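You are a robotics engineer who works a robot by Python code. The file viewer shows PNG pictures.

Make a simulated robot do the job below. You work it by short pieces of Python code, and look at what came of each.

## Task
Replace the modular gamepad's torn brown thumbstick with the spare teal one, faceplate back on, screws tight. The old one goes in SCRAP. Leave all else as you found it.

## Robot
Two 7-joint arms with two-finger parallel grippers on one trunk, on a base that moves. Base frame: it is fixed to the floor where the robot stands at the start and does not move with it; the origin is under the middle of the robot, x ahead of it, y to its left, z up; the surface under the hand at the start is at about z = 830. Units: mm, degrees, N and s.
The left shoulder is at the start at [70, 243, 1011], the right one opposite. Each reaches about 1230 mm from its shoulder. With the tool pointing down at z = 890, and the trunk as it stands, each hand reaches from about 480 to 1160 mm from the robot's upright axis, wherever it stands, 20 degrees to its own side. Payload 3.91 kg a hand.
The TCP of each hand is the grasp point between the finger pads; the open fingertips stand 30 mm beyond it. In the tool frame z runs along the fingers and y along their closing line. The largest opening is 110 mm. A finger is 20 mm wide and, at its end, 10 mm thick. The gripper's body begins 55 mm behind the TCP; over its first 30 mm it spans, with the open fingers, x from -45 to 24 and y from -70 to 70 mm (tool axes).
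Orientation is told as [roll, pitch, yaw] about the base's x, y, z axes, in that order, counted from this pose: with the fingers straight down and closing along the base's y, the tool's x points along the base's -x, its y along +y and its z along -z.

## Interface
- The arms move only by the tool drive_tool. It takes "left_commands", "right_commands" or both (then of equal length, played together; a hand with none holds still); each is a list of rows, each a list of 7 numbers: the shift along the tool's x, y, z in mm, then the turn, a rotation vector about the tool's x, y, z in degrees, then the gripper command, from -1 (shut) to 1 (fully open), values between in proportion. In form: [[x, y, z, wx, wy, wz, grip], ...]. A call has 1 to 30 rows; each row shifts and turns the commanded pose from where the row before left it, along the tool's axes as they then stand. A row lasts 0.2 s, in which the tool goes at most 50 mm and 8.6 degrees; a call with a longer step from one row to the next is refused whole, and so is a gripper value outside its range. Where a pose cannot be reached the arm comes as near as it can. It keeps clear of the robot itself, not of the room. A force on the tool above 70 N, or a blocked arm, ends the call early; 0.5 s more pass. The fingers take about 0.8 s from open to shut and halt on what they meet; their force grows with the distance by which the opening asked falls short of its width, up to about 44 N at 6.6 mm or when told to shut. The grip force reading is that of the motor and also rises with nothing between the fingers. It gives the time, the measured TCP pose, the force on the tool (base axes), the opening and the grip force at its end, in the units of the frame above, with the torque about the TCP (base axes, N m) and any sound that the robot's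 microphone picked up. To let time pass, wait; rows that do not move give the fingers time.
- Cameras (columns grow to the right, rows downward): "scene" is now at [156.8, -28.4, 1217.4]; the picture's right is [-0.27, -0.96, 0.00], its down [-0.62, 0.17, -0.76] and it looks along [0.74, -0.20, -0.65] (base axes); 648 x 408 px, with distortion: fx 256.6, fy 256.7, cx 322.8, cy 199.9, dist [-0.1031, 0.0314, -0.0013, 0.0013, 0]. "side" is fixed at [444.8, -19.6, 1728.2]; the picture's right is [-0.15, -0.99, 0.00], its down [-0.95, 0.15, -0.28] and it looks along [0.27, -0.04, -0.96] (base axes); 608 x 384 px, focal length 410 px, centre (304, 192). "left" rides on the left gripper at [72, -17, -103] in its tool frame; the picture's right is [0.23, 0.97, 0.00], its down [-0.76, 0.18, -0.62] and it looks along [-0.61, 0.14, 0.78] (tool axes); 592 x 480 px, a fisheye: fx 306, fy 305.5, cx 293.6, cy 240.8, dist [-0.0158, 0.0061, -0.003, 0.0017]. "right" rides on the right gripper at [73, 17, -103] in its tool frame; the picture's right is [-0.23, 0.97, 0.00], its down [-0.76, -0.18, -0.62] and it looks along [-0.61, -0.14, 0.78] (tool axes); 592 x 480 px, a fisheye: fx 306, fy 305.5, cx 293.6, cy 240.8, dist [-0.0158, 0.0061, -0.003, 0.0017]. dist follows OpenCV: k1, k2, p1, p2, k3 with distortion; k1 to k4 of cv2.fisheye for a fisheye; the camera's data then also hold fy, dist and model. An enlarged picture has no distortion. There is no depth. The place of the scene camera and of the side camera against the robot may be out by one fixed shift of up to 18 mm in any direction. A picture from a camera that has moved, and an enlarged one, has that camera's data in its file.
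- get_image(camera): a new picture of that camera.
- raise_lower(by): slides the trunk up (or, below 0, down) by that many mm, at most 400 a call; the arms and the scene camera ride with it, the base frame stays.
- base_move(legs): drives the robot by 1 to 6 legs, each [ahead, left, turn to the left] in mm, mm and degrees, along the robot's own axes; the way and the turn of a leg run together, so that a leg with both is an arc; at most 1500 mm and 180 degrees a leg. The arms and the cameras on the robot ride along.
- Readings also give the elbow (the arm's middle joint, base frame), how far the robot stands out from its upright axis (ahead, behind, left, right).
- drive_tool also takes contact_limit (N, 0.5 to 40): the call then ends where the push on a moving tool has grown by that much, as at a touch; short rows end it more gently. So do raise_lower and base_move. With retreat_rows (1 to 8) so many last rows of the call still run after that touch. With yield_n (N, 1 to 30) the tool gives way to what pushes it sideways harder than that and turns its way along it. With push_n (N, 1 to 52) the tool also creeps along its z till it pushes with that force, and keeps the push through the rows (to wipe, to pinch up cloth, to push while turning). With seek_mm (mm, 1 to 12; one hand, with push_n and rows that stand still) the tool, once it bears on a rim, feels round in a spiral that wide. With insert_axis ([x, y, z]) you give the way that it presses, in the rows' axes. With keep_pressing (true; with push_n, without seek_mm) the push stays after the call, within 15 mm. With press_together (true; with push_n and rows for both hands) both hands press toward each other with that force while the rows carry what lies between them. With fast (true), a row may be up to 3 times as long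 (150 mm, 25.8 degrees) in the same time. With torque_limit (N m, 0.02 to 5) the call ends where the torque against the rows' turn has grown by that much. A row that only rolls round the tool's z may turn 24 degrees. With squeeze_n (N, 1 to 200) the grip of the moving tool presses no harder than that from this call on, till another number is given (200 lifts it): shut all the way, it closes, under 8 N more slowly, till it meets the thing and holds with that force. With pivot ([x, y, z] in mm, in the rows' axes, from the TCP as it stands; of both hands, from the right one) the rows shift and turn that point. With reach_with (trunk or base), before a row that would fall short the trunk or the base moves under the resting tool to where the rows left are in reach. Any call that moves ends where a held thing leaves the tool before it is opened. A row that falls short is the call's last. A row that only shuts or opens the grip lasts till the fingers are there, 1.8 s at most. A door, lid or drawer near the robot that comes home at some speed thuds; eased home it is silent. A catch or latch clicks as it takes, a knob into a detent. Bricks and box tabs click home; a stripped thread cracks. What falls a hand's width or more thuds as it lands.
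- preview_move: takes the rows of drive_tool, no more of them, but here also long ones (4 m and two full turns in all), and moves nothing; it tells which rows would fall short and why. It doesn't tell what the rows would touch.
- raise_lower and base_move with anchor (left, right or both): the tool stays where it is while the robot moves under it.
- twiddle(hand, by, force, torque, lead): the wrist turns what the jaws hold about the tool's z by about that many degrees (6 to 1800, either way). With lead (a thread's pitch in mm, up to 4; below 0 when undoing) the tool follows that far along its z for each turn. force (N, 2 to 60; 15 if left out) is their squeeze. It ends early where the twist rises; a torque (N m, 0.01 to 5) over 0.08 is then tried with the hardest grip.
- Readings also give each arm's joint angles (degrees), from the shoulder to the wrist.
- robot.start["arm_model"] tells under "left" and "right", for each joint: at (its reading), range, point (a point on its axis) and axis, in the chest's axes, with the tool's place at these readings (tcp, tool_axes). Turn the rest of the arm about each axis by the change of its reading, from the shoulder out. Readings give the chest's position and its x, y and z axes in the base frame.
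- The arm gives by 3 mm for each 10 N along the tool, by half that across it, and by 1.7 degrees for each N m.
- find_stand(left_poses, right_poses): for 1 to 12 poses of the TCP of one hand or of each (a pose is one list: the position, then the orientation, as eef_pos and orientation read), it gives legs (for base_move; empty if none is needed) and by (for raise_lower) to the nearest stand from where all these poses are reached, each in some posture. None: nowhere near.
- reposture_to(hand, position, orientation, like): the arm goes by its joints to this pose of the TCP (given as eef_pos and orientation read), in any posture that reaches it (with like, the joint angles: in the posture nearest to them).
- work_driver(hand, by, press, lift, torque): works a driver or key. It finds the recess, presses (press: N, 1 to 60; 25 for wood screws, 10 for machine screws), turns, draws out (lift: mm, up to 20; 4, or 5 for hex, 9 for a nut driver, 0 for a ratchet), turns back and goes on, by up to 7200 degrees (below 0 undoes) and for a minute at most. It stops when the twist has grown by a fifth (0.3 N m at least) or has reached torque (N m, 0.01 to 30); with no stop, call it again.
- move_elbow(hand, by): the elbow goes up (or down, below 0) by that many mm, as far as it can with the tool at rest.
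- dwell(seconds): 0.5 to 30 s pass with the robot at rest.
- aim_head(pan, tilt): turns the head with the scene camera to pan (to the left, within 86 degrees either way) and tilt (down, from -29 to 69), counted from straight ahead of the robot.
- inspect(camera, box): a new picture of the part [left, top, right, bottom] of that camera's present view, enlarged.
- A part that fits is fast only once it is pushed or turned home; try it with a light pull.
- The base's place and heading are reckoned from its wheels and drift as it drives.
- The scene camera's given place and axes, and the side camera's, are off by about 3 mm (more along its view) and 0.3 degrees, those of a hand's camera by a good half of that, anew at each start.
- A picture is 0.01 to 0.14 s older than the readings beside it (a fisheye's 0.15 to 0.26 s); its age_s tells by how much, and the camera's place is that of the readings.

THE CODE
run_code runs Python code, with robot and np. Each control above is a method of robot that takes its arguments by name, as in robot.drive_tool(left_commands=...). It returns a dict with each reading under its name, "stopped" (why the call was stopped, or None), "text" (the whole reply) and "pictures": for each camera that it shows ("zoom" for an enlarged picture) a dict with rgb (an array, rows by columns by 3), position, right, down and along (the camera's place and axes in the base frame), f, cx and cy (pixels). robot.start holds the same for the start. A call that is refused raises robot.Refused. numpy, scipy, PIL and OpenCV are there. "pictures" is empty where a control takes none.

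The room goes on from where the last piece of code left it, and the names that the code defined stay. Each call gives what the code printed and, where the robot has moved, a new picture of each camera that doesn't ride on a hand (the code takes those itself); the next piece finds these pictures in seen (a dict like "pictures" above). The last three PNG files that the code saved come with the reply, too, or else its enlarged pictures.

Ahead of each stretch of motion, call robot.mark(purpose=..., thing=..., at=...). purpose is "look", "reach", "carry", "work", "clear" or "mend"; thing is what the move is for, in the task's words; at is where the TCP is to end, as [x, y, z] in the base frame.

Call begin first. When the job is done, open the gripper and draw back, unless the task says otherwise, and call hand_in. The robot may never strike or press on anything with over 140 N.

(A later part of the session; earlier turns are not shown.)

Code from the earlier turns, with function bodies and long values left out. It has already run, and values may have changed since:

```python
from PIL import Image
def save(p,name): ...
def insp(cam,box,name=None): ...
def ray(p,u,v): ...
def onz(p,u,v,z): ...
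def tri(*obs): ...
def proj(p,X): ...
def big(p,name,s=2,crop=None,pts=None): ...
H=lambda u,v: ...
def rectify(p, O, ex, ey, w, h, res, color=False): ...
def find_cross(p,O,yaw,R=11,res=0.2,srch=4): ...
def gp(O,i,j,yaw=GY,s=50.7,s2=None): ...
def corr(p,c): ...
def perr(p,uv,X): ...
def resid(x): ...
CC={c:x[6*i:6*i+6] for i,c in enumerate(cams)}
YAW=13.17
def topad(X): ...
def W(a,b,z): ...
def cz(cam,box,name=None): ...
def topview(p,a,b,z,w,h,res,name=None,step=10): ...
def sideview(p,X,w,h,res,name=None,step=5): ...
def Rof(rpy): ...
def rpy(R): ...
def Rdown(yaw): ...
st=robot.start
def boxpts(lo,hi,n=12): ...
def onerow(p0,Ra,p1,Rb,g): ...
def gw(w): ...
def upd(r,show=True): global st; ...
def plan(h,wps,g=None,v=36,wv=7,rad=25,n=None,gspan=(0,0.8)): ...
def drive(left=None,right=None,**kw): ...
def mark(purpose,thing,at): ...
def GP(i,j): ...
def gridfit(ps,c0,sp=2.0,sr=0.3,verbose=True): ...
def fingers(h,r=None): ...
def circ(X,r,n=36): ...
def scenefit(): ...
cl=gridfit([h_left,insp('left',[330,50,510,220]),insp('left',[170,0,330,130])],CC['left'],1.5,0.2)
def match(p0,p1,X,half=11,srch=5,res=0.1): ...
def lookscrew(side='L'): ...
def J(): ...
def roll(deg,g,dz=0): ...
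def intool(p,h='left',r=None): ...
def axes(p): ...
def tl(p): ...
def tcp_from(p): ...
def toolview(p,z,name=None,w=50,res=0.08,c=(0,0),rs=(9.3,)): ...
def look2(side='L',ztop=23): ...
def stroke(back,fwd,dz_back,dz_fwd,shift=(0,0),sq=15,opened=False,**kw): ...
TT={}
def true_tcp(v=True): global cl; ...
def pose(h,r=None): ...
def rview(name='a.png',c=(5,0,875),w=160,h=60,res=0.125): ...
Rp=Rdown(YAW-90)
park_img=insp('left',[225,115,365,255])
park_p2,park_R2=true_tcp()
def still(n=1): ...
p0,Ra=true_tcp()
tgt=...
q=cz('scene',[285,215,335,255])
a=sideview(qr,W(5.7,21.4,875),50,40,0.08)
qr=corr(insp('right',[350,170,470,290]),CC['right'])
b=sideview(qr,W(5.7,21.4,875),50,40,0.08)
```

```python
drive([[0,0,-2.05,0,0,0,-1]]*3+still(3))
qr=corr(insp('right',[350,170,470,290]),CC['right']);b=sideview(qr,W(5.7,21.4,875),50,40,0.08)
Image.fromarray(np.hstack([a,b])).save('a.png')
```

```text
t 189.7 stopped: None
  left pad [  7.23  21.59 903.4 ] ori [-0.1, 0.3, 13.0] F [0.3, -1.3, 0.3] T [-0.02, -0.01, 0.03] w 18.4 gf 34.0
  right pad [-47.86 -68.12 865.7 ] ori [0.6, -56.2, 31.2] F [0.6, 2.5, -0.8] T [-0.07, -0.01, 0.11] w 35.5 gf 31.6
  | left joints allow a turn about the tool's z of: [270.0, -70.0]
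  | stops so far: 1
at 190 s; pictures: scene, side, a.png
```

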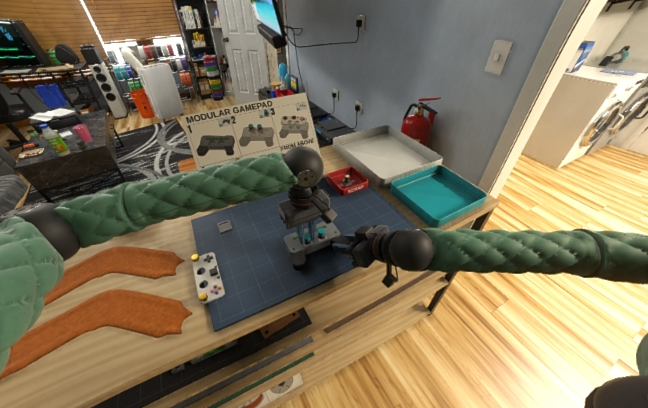

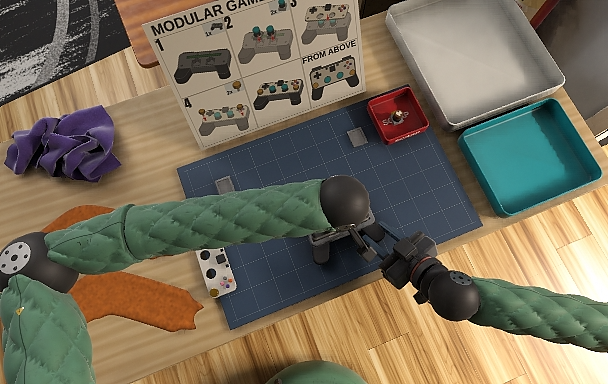

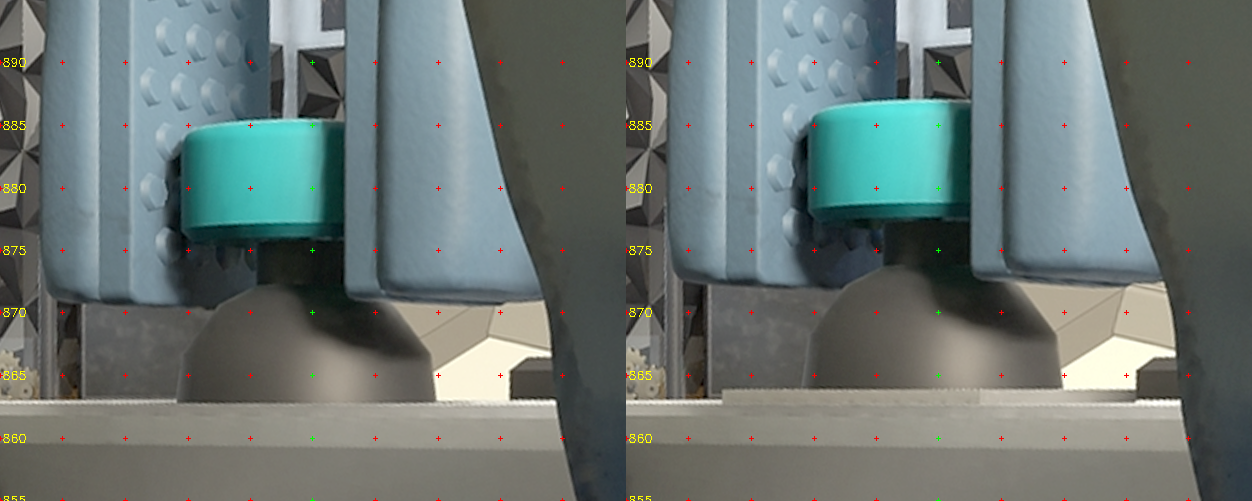

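```python
mark('work','spare teal thumbstick',W(6.2,21.5,901.5))
drive([[0.15,-0.05,-4.5,0,0,0,-1]]*3)
drive([[0,0,2.5,0,0,0,-1]]*6,contact_limit=8)
if st['left_eef_pos'][2]<904:
    drive(still(9),push_n=32,squeeze_n=44);J()
qr=corr(insp('right',[350,170,470,290]),CC['right']);a=sideview(qr,W(5.7,21.4,875),50,40,0.08,'a.png')
```

```text
t 190.6 stopped: None
  left pad [  8.02  22.33 916.6 ] ori [-0.1, 0.2, 13.0] F [0.6, 0.0, 0.0] T [0.05, 0.01, 0.01] w 18.4 gf 34.1
  right pad [-47.98 -68.19 865.7 ] ori [0.5, -56.2, 31.2] F [0.0, -1.3, 1.3] T [0.09, -0.05, 0.0] w 35.5 gf 31.2
  | left joints allow a turn about the tool's z of: [270.0, -70.0]
  | stops so far: 1
t 192.3 stopped: None
  left pad [  6.88  20.54 901.9 ] ori [0.0, 0.3, 13.0] F [-1.1, 0.1, 1.1] T [0.02, 0.03, -0.03] w 18.4 gf 34.4
  right pad [-48.1  -68.27 865.7 ] ori [0.5, -56.2, 31.2] F [-0.9, -1.3, 0.8] T [0.22, 0.09, 0.11] w 35.5 gf 31.7
  | left joints allow a turn about the tool's z of: [270.0, -70.0]
  | stops so far: 1
t 194.3 stopped: None
  left pad [  8.13  21.48 900.9 ] ori [-0.2, 0.2, 12.9] F [-2.7, 0.6, 31.2] T [0.03, 0.07, 0.02] w 18.4 gf 34.6
  right pad [-48.41 -68.29 865.7 ] ori [0.5, -56.3, 31.2] F [0.8, 0.9, 0.3] T [-0.09, -0.12, -0.21] w 35.5 gf 31.0
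  | left joints allow a turn about the tool's z of: [270.0, -70.0]
  | stops so far: 1
  J [75.9, 20.5, -84.3, 112.9, 77.9, -95.4, 104.0] elbow [574.2, 396.4, 1053.1] Relbow [225.6, -739.3, 1021.6] chest [6.4, -2.6, 1175.1]
at 194 s; pictures: scene, side, a.png
```

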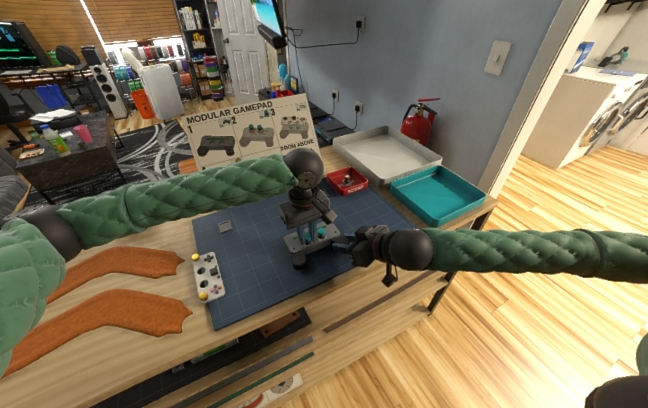

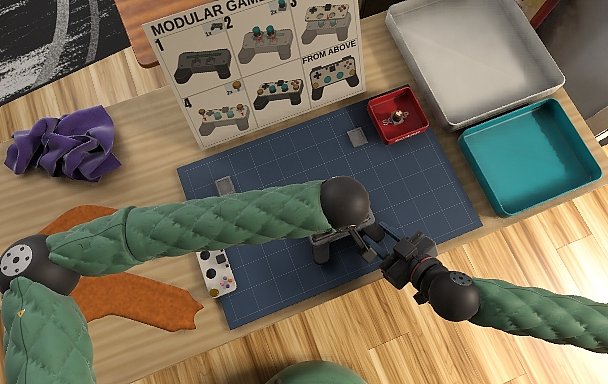

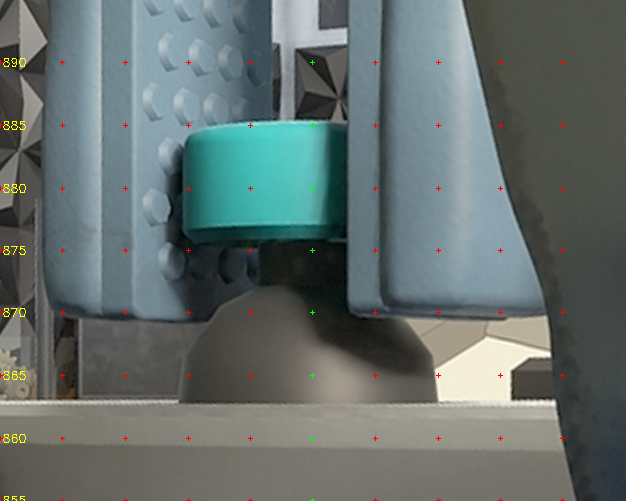

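```python
drive([[0,0,-3.8,0,0,0,-1]]*3+still(3))
qr=corr(insp('right',[350,170,470,290]),CC['right']);a=sideview(qr,W(5.7,21.4,873),40,30,0.06)
F=st['left_wrist_force'][2];k=(31.2-F)/11.4;dz=F/k+0.5;print(k,dz)
if 0<dz<4:
    drive([[0,0,-dz/2,0,0,0,-1]]*2+still(4))
qr=corr(insp('right',[350,170,470,290]),CC['right']);b=sideview(qr,W(5.7,21.4,873),40,30,0.06)
Image.fromarray(np.hstack([a,b])).save('a.png');print(st['text'])
```

```text
t 195.6 stopped: None
  left pad [  8.27  21.66 901.1 ] ori [-0.2, 0.2, 13.0] F [0.2, -0.7, 3.3] T [-0.07, 0.0, 0.04] w 18.4 gf 34.6
  right pad [-48.44 -68.39 865.8 ] ori [0.5, -56.2, 31.2] F [-0.7, -1.5, -0.7] T [-0.1, -0.09, -0.1] w 35.5 gf 31.4
  | left joints allow a turn about the tool's z of: [270.0, -70.0]
  | stops so far: 1
2.4473684210526314 1.8483870967741935
t 196.9 stopped: None
  left pad [  7.8   20.95 901.3 ] ori [-0.1, 0.3, 13.0] F [0.0, -0.9, 0.7] T [-0.02, 0.02, -0.01] w 18.4 gf 35.0
  right pad [-48.32 -68.32 865.8 ] ori [0.5, -56.2, 31.2] F [-1.2, -0.3, 0.0] T [0.0, 0.02, 0.06] w 35.5 gf 31.4
  | left joints allow a turn about the tool's z of: [270.0, -70.0]
  | stops so far: 1
time_s: 196.9
left_eef_pos: [607.8, -103.8, 901.3]
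left_orientation: [-0.1, 0.3, 13.0]
left_wrist_force: [0.0, -0.9, 0.7]
left_mean force: [0.25, -0.46, 0.06]
left_ft_torque: [-0.02, 0.02, -0.01]
left_grip_width: 18.4
left_finger_force: 35.0
left_joint angles: [75.9, 20.6, -84.1, 113.2, 78.0, -95.7, 104.3]
left_elbow: [574.5, 396.2, 1052.9]
right_eef_pos: [573.5, -203.5, 865.8]
right_orientation: [0.5, -56.2, 31.2]
right_wrist_force: [-1.2, -0.3, 0.0]
right_mean force: [-1.3, -0.84, -0.11]
right_ft_torque: [0.0, 0.02, 0.06]
right_grip_width: 35.5
right_finger_force: 31.4
right_joint angles: [42.0, 69.9, -68.9, 141.6, -163.5, 46.4, -122.6]
right_elbow: [224.7, -737.1, 1021.4]
left joints allow a turn about the tool's z of: [270.0, -70.0]
trunk travel left (down, up): [-621.0, 319.0]
robot x, y, heading: [1.5, -2.8, -0.1]
stands out: [683.0, 270.0, 468.0, 824.0]
chest position: [9.0, -3.6, 1174.6]
chest axes: [[1.0, 0.0, -0.0079], [0.0, 1.0, 0.0031], [0.0079, -0.0031, 1.0]]
head pan, tilt: [-15.4, 39.7]
stops so far: 1
at 197 s; pictures: scene, side, a.png
```

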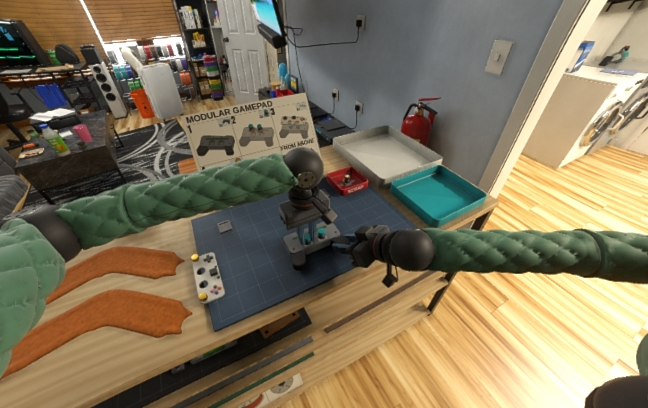

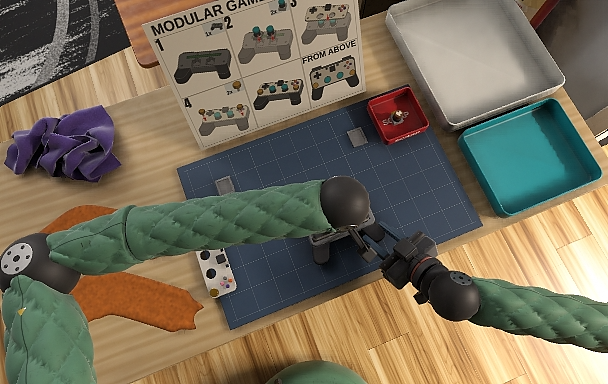

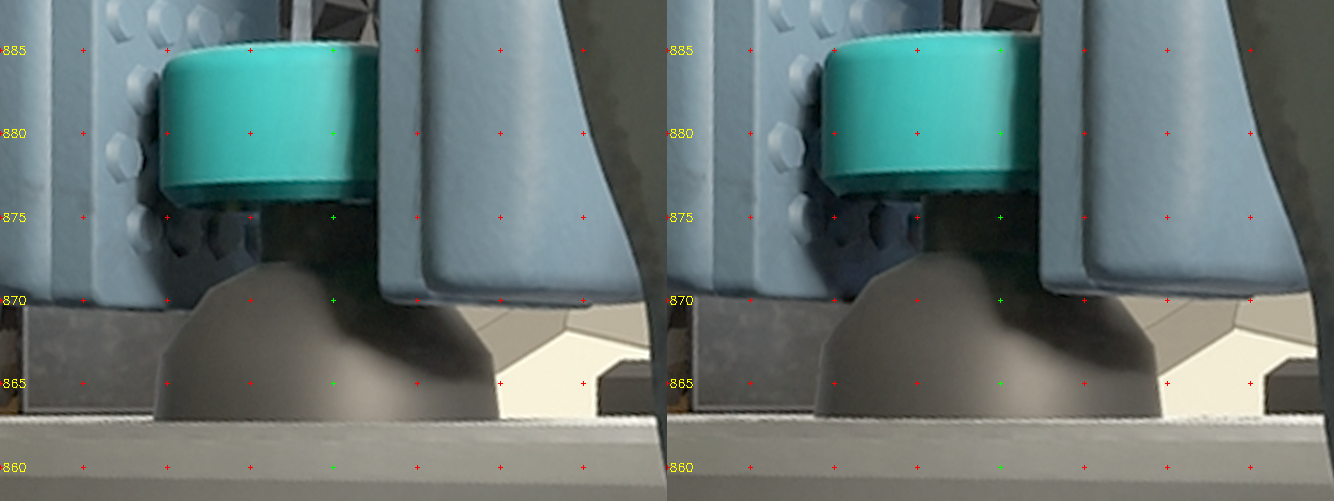

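```python
drive([[0,0,1.0,0,0,0,-1]]*2)
mark('clear','spare teal thumbstick',W(6.5,21.4,945))
drive([[0,0,0,0,0,0,gw(29)]])
p0,Ra=true_tcp()
tgt=W(40.7,264.4,889)
mark('reach','faceplate',W(40.7,264.4,873))
drive(plan('left',[(W(6.5,21.4,945),Rdown(YAW)),(W(25,150,942),Rdown(YAW-48)),(W(40.7,264.4,920),Rp),(tgt,Rp)],v=30,rad=18)+still(2));J()
true_tcp()
zi=insp('left',[225,115,365,255])
Image.fromarray(np.hstack([toolview(park_img,park_p2[2]-851.2),toolview(zi,TT['p'][2]-851.2)])).save('b.png')
d4=cz('side',[297,193,392,253]);topview(d4,20,0,863.8,160,80,0.125,'a.png')
q=cz('scene',[275,215,345,260]);big(q,'c.png',s=2)
```

```text
t 197.6 stopped: None
  left pad [  7.85  20.73 900.8 ] ori [0.1, 0.3, 13.0] F [-0.1, 0.7, 3.5] T [0.03, 0.02, -0.01] w 18.4 gf 34.1
  right pad [-48.32 -68.32 865.8 ] ori [0.5, -56.2, 31.2] F [-0.7, -2.3, -0.7] T [0.06, 0.05, 0.18] w 35.5 gf 31.4
  | left joints allow a turn about the tool's z of: [270.0, -70.0]
  | stops so far: 1
t 198.4 stopped: None
  left pad [  6.56  21.34 898.8 ] ori [-0.1, -0.1, 13.0] F [-0.3, 0.1, 0.0] T [-0.01, -0.01, 0.0] w 28.7 gf 0.3
  right pad [-48.22 -68.34 865.8 ] ori [0.5, -56.3, 31.2] F [0.0, -1.0, 0.3] T [-0.16, -0.04, -0.17] w 35.5 gf 31.0
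  | left joints allow a turn about the tool's z of: [270.0, -70.0]
  | stops so far: 1
n 18 rms 0.68 c [ 0.15 -0.24  1.01  0.04  0.02 -0.07] prior err on mat [-0.96  0.56  0.  ]
true tcp [  7.27  22.33 898.55] [-0.14 -0.22 12.96]
t 202.5 stopped: None
  left pad [ 39.32 263.65 890.2 ] ori [-0.4, 0.1, -76.7] F [0.4, -0.1, -0.3] T [0.01, -0.01, 0.01] w 28.7 gf 0.0
  right pad [-48.29 -68.22 865.8 ] ori [0.4, -56.2, 31.3] F [0.2, -0.7, 0.1] T [-0.21, -0.03, -0.03] w 35.5 gf 30.9
  | left joints allow a turn about the tool's z of: [170.0, -170.0]
  | stops so far: 1
  J [76.7, 48.6, -86.4, 128.0, 79.1, -90.3, 2.4] elbow [444.0, 628.2, 1086.3] Relbow [226.1, -739.4, 1022.2] chest [8.8, -1.5, 1174.2]
n 8 rms 0.58 c [-0.5   2.3   0.91 -0.11  0.08 -0.05] prior err on mat [-0.31 -1.4   0.  ]
true tcp [ 38.84 264.18 891.08] [ -0.48  -0.09 -76.79]
at 203 s; pictures: scene, side, b.png, a.png, c.png
```

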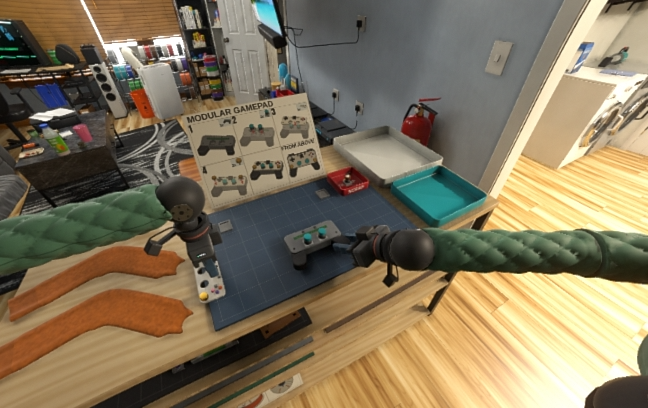

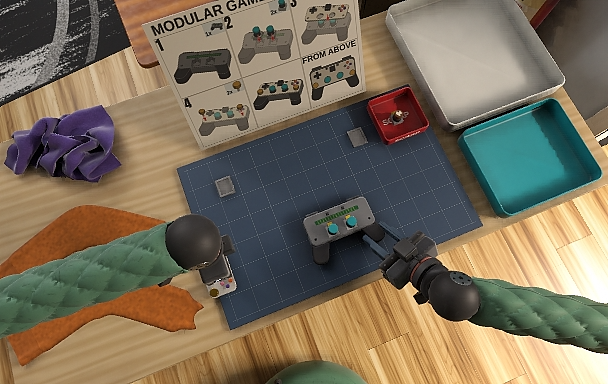

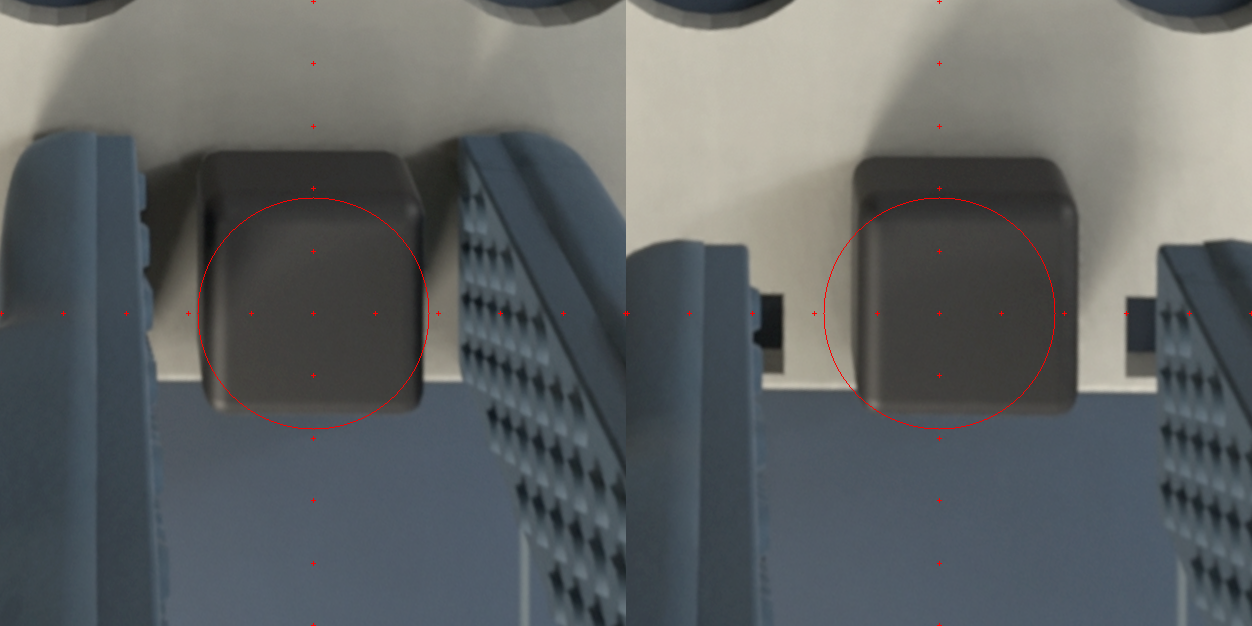

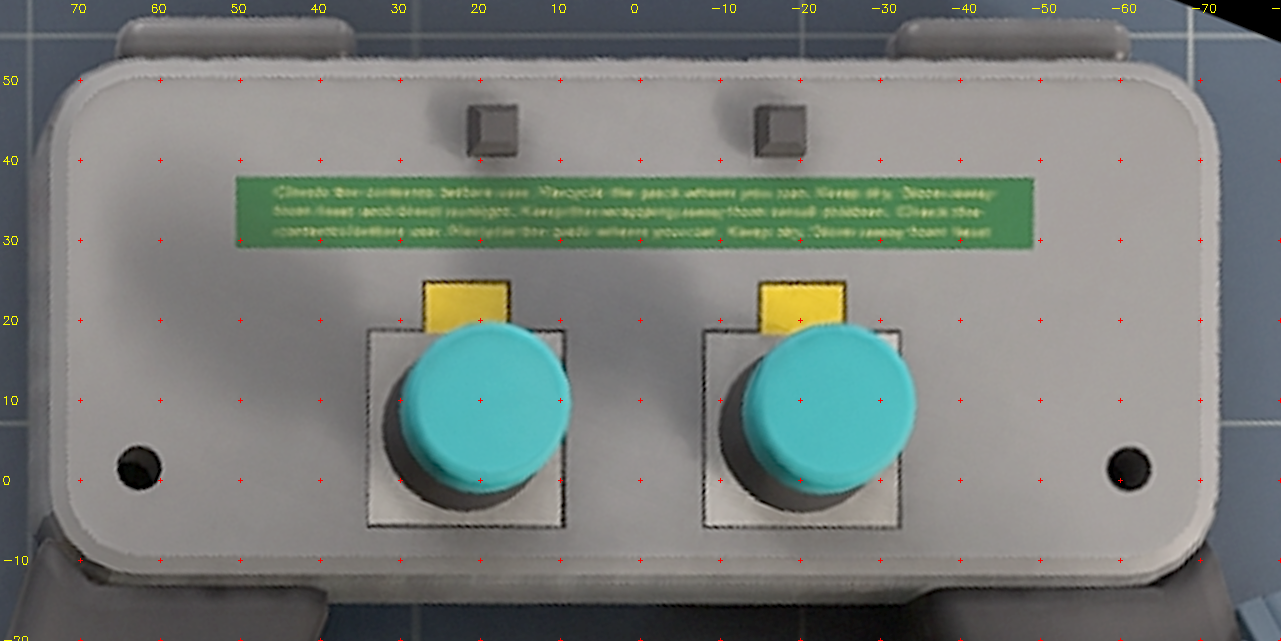

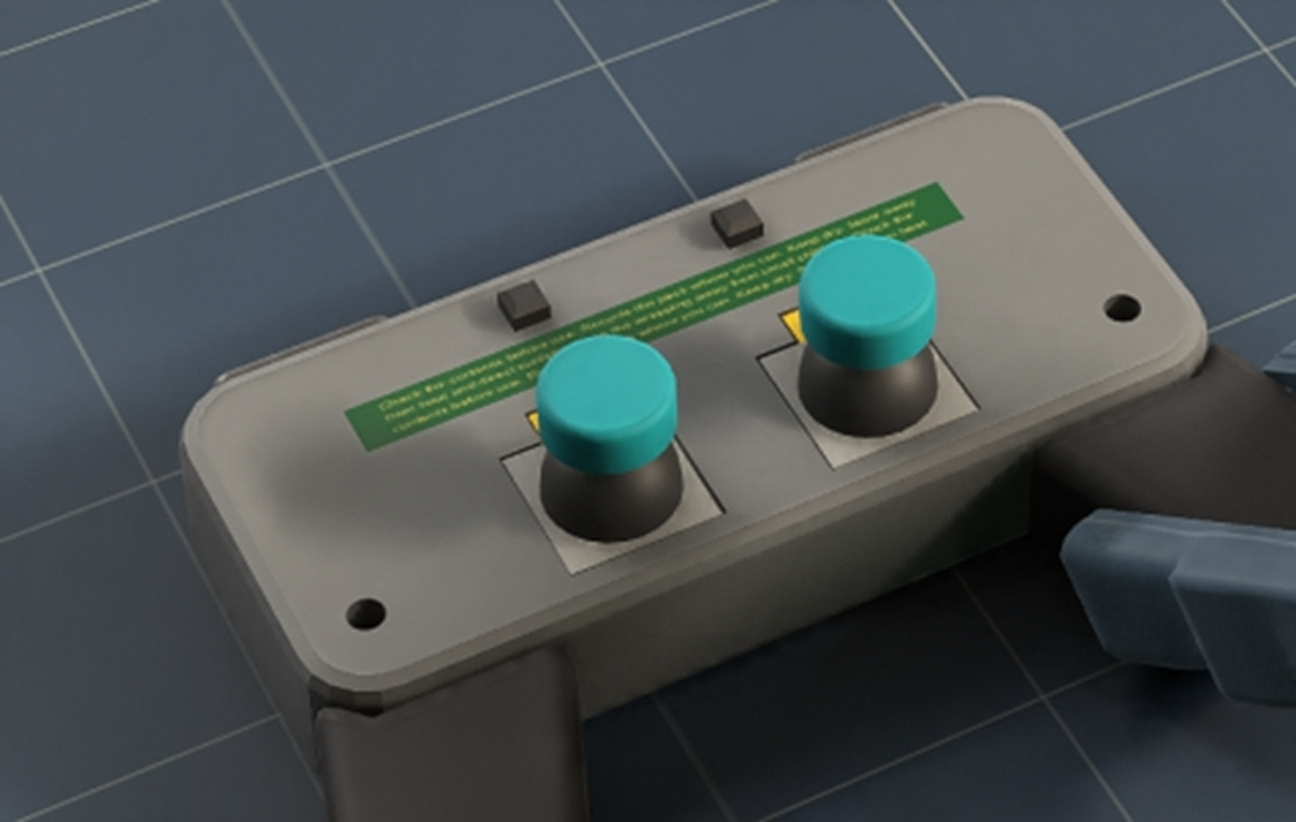

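```python
tgt=W(40.8,264.3,873.3)
drive(plan('left',[(tgt,Rdown(-77.2))],gw(26),n=4)+[[0,0,0,0,0,0,-1]],squeeze_n=40)
p0,Ra=true_tcp();gz=p0[2]-841.4
if 15<st['left_grip_width']<19 and not st['stopped']:
    tgt=W(37.7,0.8,867.8+gz+26)
    mark('carry','faceplate',W(37.7,0.8,867.8+gz))
    drive(plan('left',[(p0+[0,0,45],Rp),(W(39,170,950),Rdown(YAW-60)),(W(37.7,0.8,953),Rdown(YAW)),(tgt,Rdown(YAW))],v=24,rad=15)+still(3));J()
    true_tcp()
    zb=insp('left',[170,20,420,240]);qb=corr(zb,cl)
    zt=TT['p'][2]-gz
    Image.fromarray(np.vstack([topview(qb,6,0,zt,100,40,0.08,step=5),topview(qb,6,0,885,100,40,0.08,step=5)])).save('b.png')
    q=cz('scene',[275,205,345,255]);big(q,'c.png',s=2)
    rview()
```

```text
t 204.1 stopped: None
  left pad [ 42.41 263.23 872.6 ] ori [0.1, 0.5, -77.2] F [0.0, -0.7, -0.2] T [-0.02, 0.03, 0.04] w 16.7 gf 44.2
  right pad [-48.19 -68.24 865.8 ] ori [0.3, -56.3, 31.6] F [0.2, 0.2, 1.9] T [-0.07, -0.04, 0.18] w 35.5 gf 31.5
  | left joints allow a turn about the tool's z of: [170.0, -170.0]
  | stops so far: 1
n 8 rms 0.67 c [-0.23  0.79  2.55 -0.08 -0.02 -0.09] prior err on mat [0.75 1.18 0.  ]
true tcp [ 41.39 263.71 872.95] [  0.13   0.34 -77.27]
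t 208.4 stopped: None
  left pad [ 38.54  -0.42 924.2 ] ori [0.0, 0.0, 13.7] F [-0.1, 0.4, -0.9] T [0.02, -0.03, -0.02] w 16.7 gf 43.7
  right pad [-48.1  -68.27 865.8 ] ori [0.3, -56.3, 31.6] F [-0.4, 0.7, 2.0] T [-0.12, -0.1, 0.02] w 35.5 gf 30.8
  | left joints allow a turn about the tool's z of: [270.0, -70.0]
  | stops so far: 1
  J [77.7, 18.8, -82.6, 108.5, 79.5, -96.6, 102.0] elbow [580.9, 381.6, 1068.9] Relbow [224.1, -736.9, 1022.0] chest [9.6, -4.6, 1173.7]
n 26 rms 0.78 c [-1.08  0.28  0.96  0.1  -0.09 -0.01] prior err on mat [-0.23 -0.25  0.  ]
true tcp [ 38.7    0.61 925.39] [-0.04 -0.11 13.62]
at 208 s; pictures: scene, side, b.png, c.png, a.png
```

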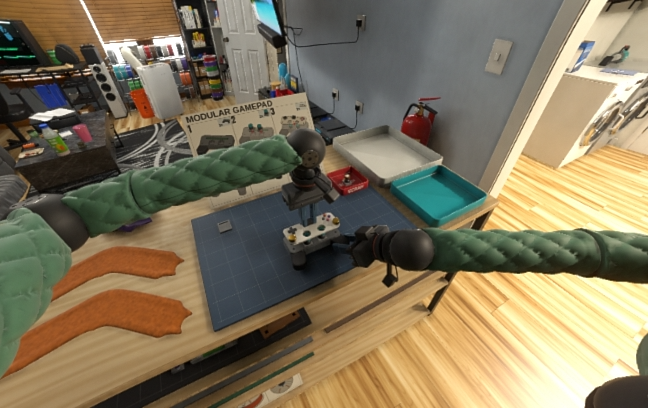

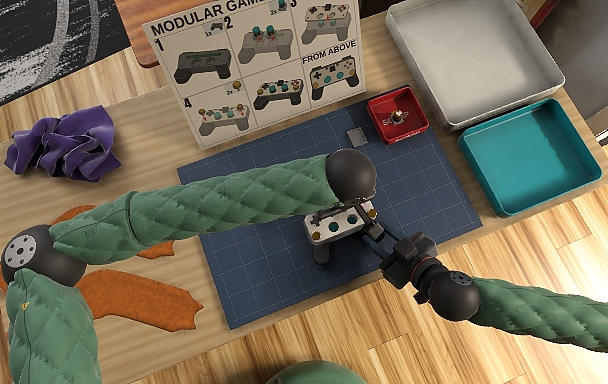

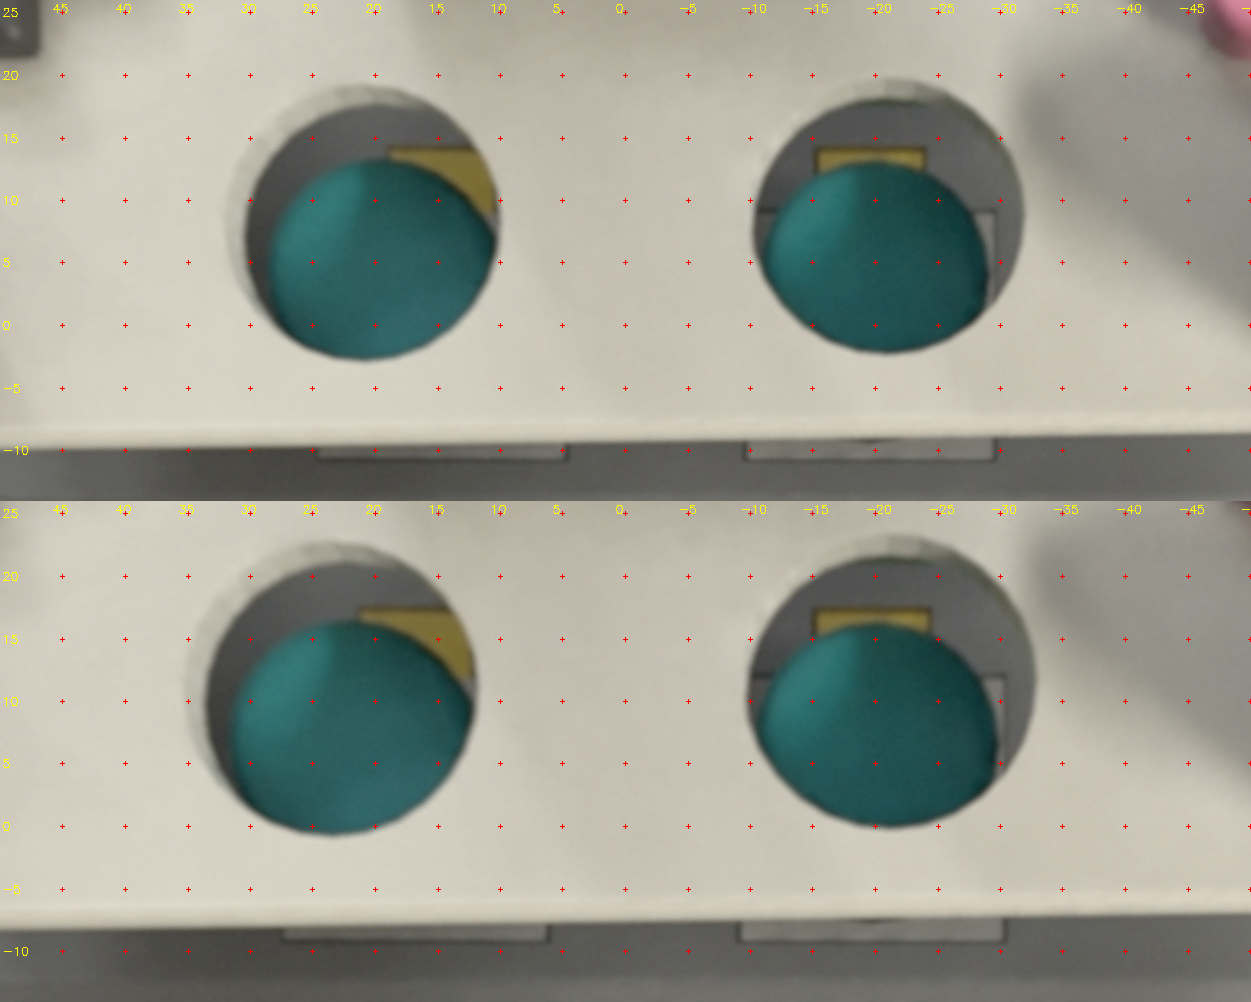

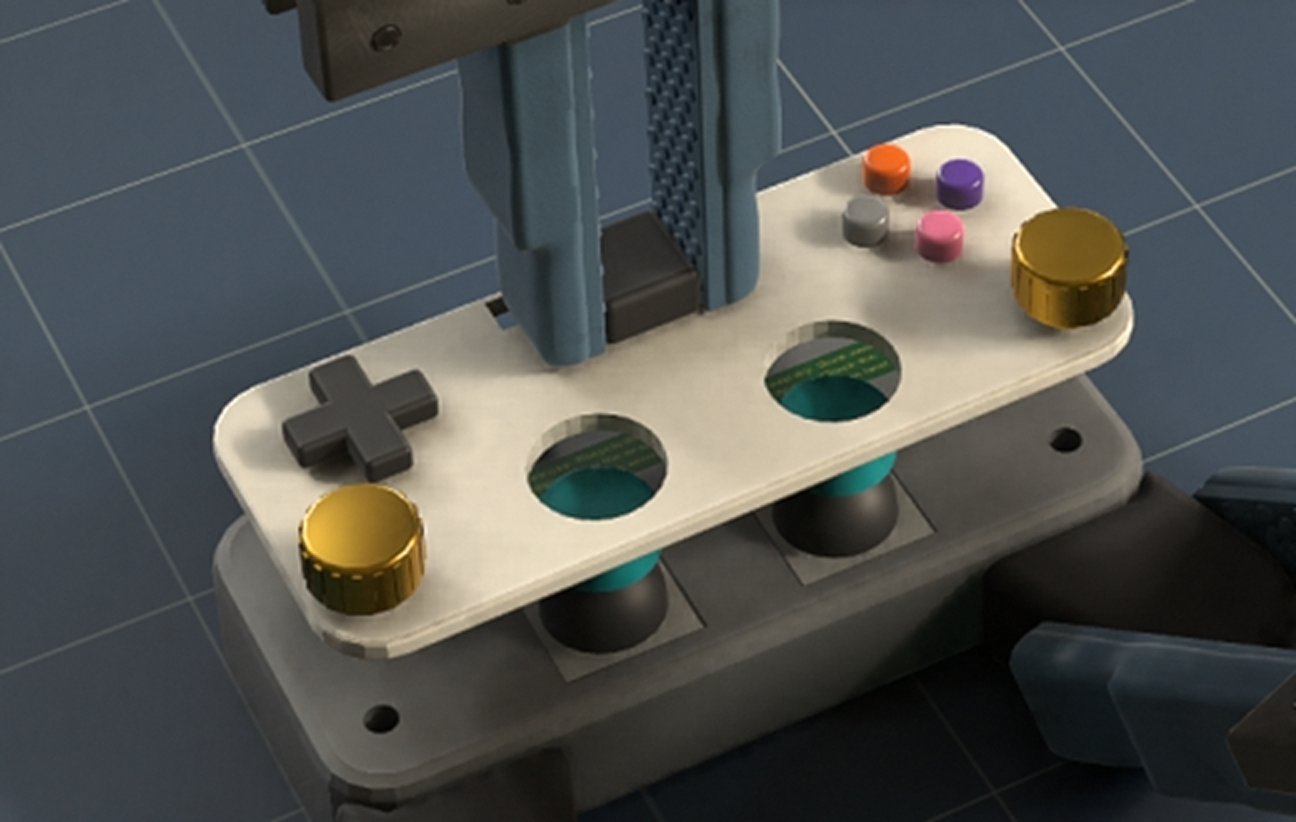

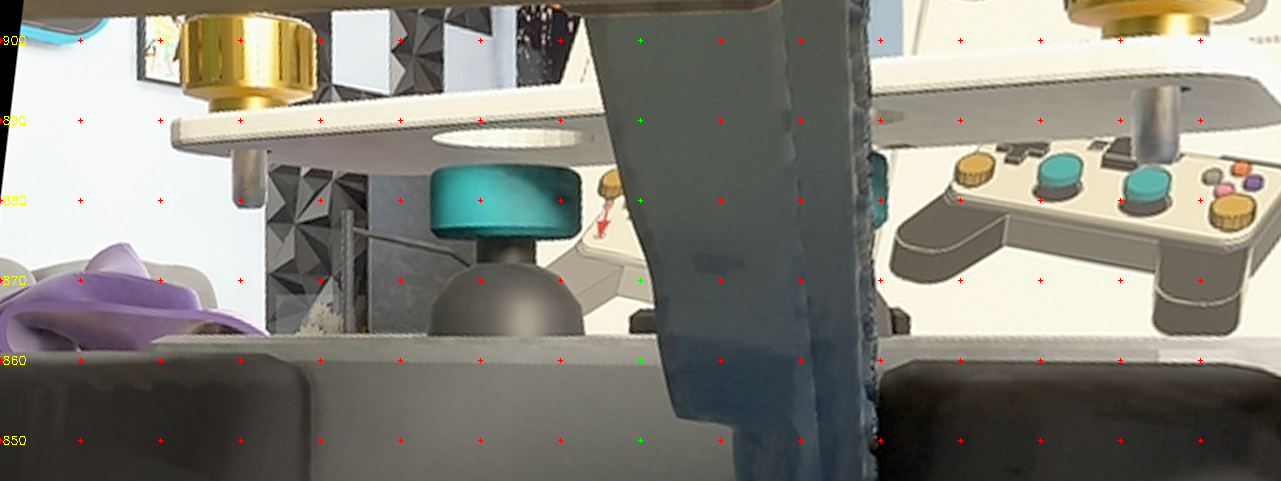

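```python
Rs=Rdown(12.85)
rl=plan('left',[(W(36.85,1.0,923.4),Rs)],n=2)+[[0,0,2.8,0,0,0,-1]]*5+still(2)
drive(rl,contact_limit=3)
true_tcp()
zb=insp('left',[130,20,460,270]);qb=corr(zb,cl)
zt=TT['p'][2]-gz
topview(qb,10,0,zt,160,70,0.125,'b.png',step=5)
q=cz('scene',[275,210,345,260]);big(q,'c.png',s=2)
rview()
```

```text
t 210.4 stopped: None
  left pad [ 36.48   1.3  908.3 ] ori [0.1, -0.1, 12.8] F [0.8, 0.0, -0.7] T [0.0, 0.01, 0.0] w 16.7 gf 43.7
  right pad [-48.1  -68.27 865.8 ] ori [0.3, -56.3, 31.7] F [-0.6, -1.6, 3.0] T [0.16, 0.04, 0.23] w 35.5 gf 30.8
  | left joints allow a turn about the tool's z of: [270.0, -80.0]
  | stops so far: 1
n 26 rms 0.72 c [-1.6  -0.64  0.97  0.07 -0.05 -0.09] prior err on mat [0.56 0.69 0.  ]
true tcp [ 37.17   2.08 908.99] [ 0.06 -0.08 12.79]
at 210 s; pictures: scene, side, b.png, c.png, a.png
```

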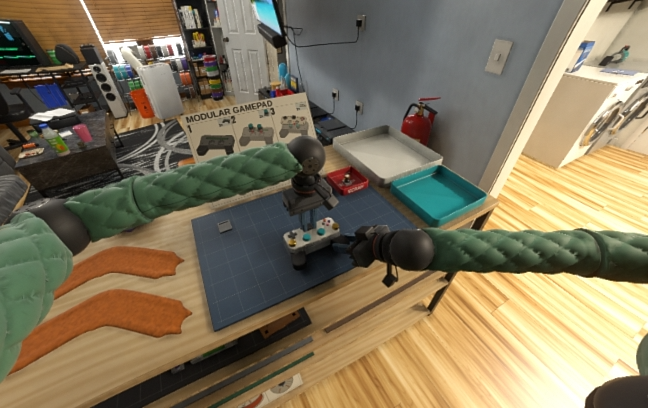

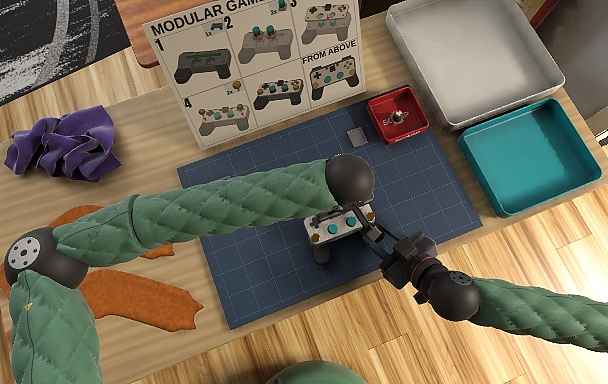

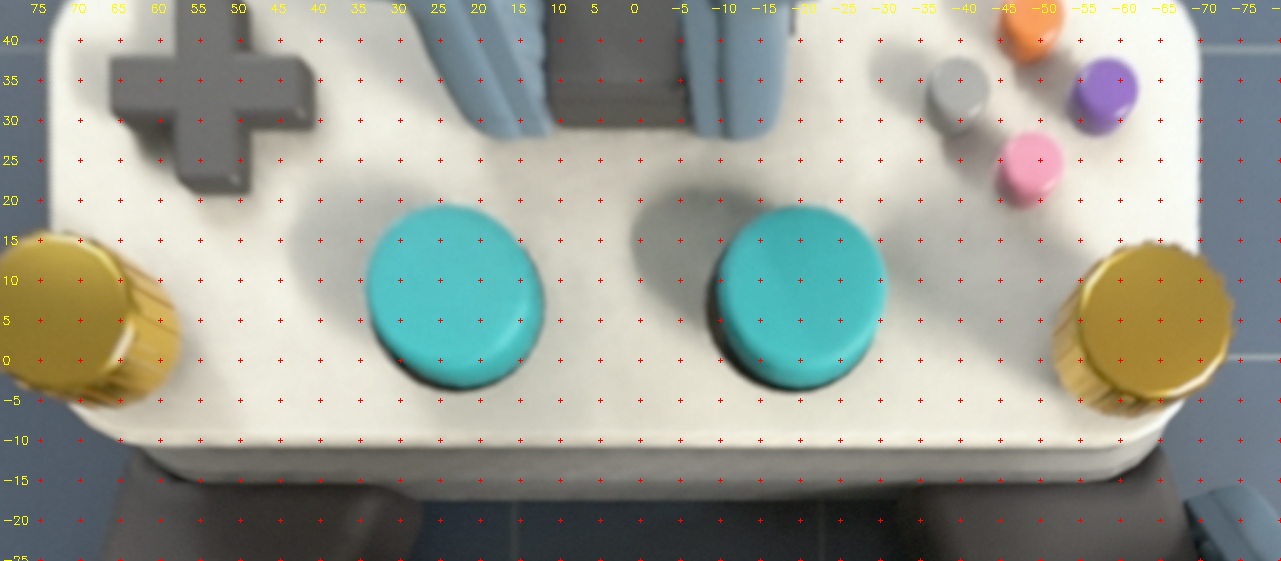

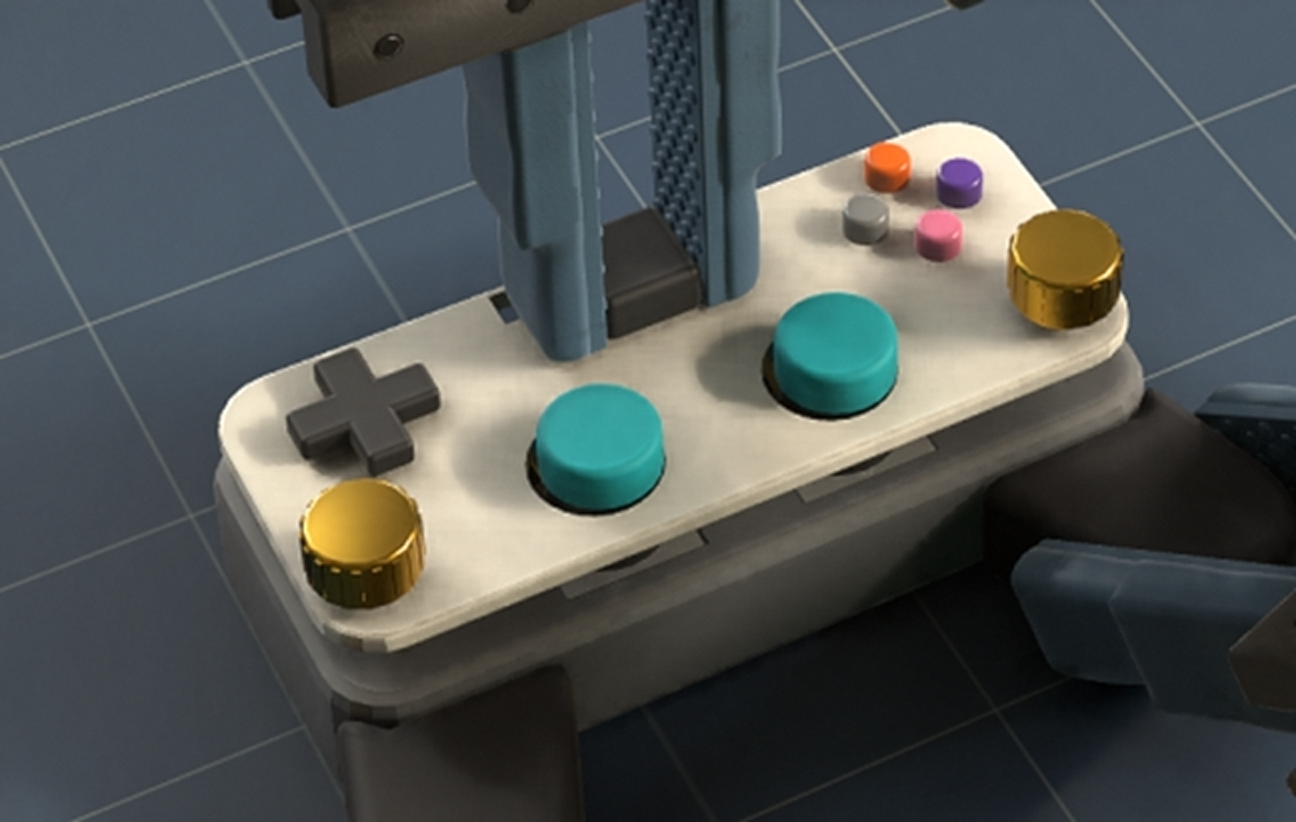

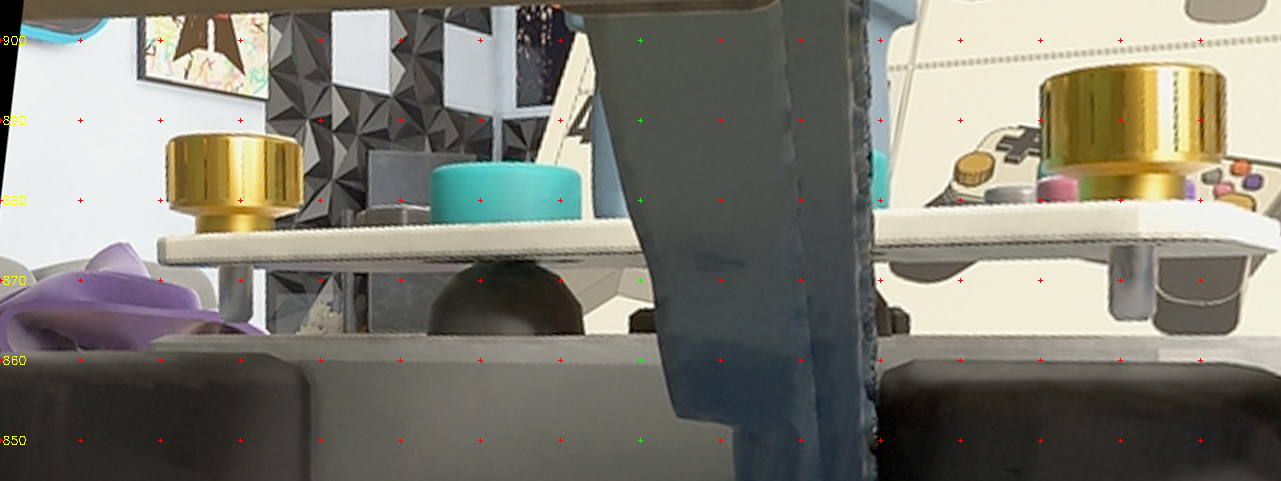

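```python
drive([[0.05,-0.9,0.6,0,0,0,-1]]+[[0,0,1.5,0,0,0,-1]]*7+still(2),contact_limit=8)
true_tcp()
zb=insp('left',[130,20,460,270]);qb=corr(zb,cl)
topview(qb,10,0,867.8,160,70,0.125,'b.png',step=5)
q=cz('scene',[275,210,345,260]);big(q,'c.png',s=2)
rview()
```

```text
t 212.6 stopped: None
  left pad [ 37.68   0.29 899.1 ] ori [0.1, 0.0, 12.8] F [-0.7, 0.1, 0.7] T [0.07, 0.11, -0.01] w 16.7 gf 44.3
  right pad [-48.1  -68.27 865.7 ] ori [0.3, -56.4, 31.7] F [0.0, -0.3, 0.7] T [-0.16, -0.12, -0.2] w 35.5 gf 31.1
  | left joints allow a turn about the tool's z of: [270.0, -80.0]
  | stops so far: 1
n 20 rms 0.65 c [-1.6   0.4   1.58  0.12  0.02  0.01] prior err on mat [ 0.26 -0.25  0.  ]
true tcp [ 36.98   1.27 899.25] [ 0.08 -0.03 12.81]
at 213 s; pictures: scene, side, b.png, c.png, a.png
```

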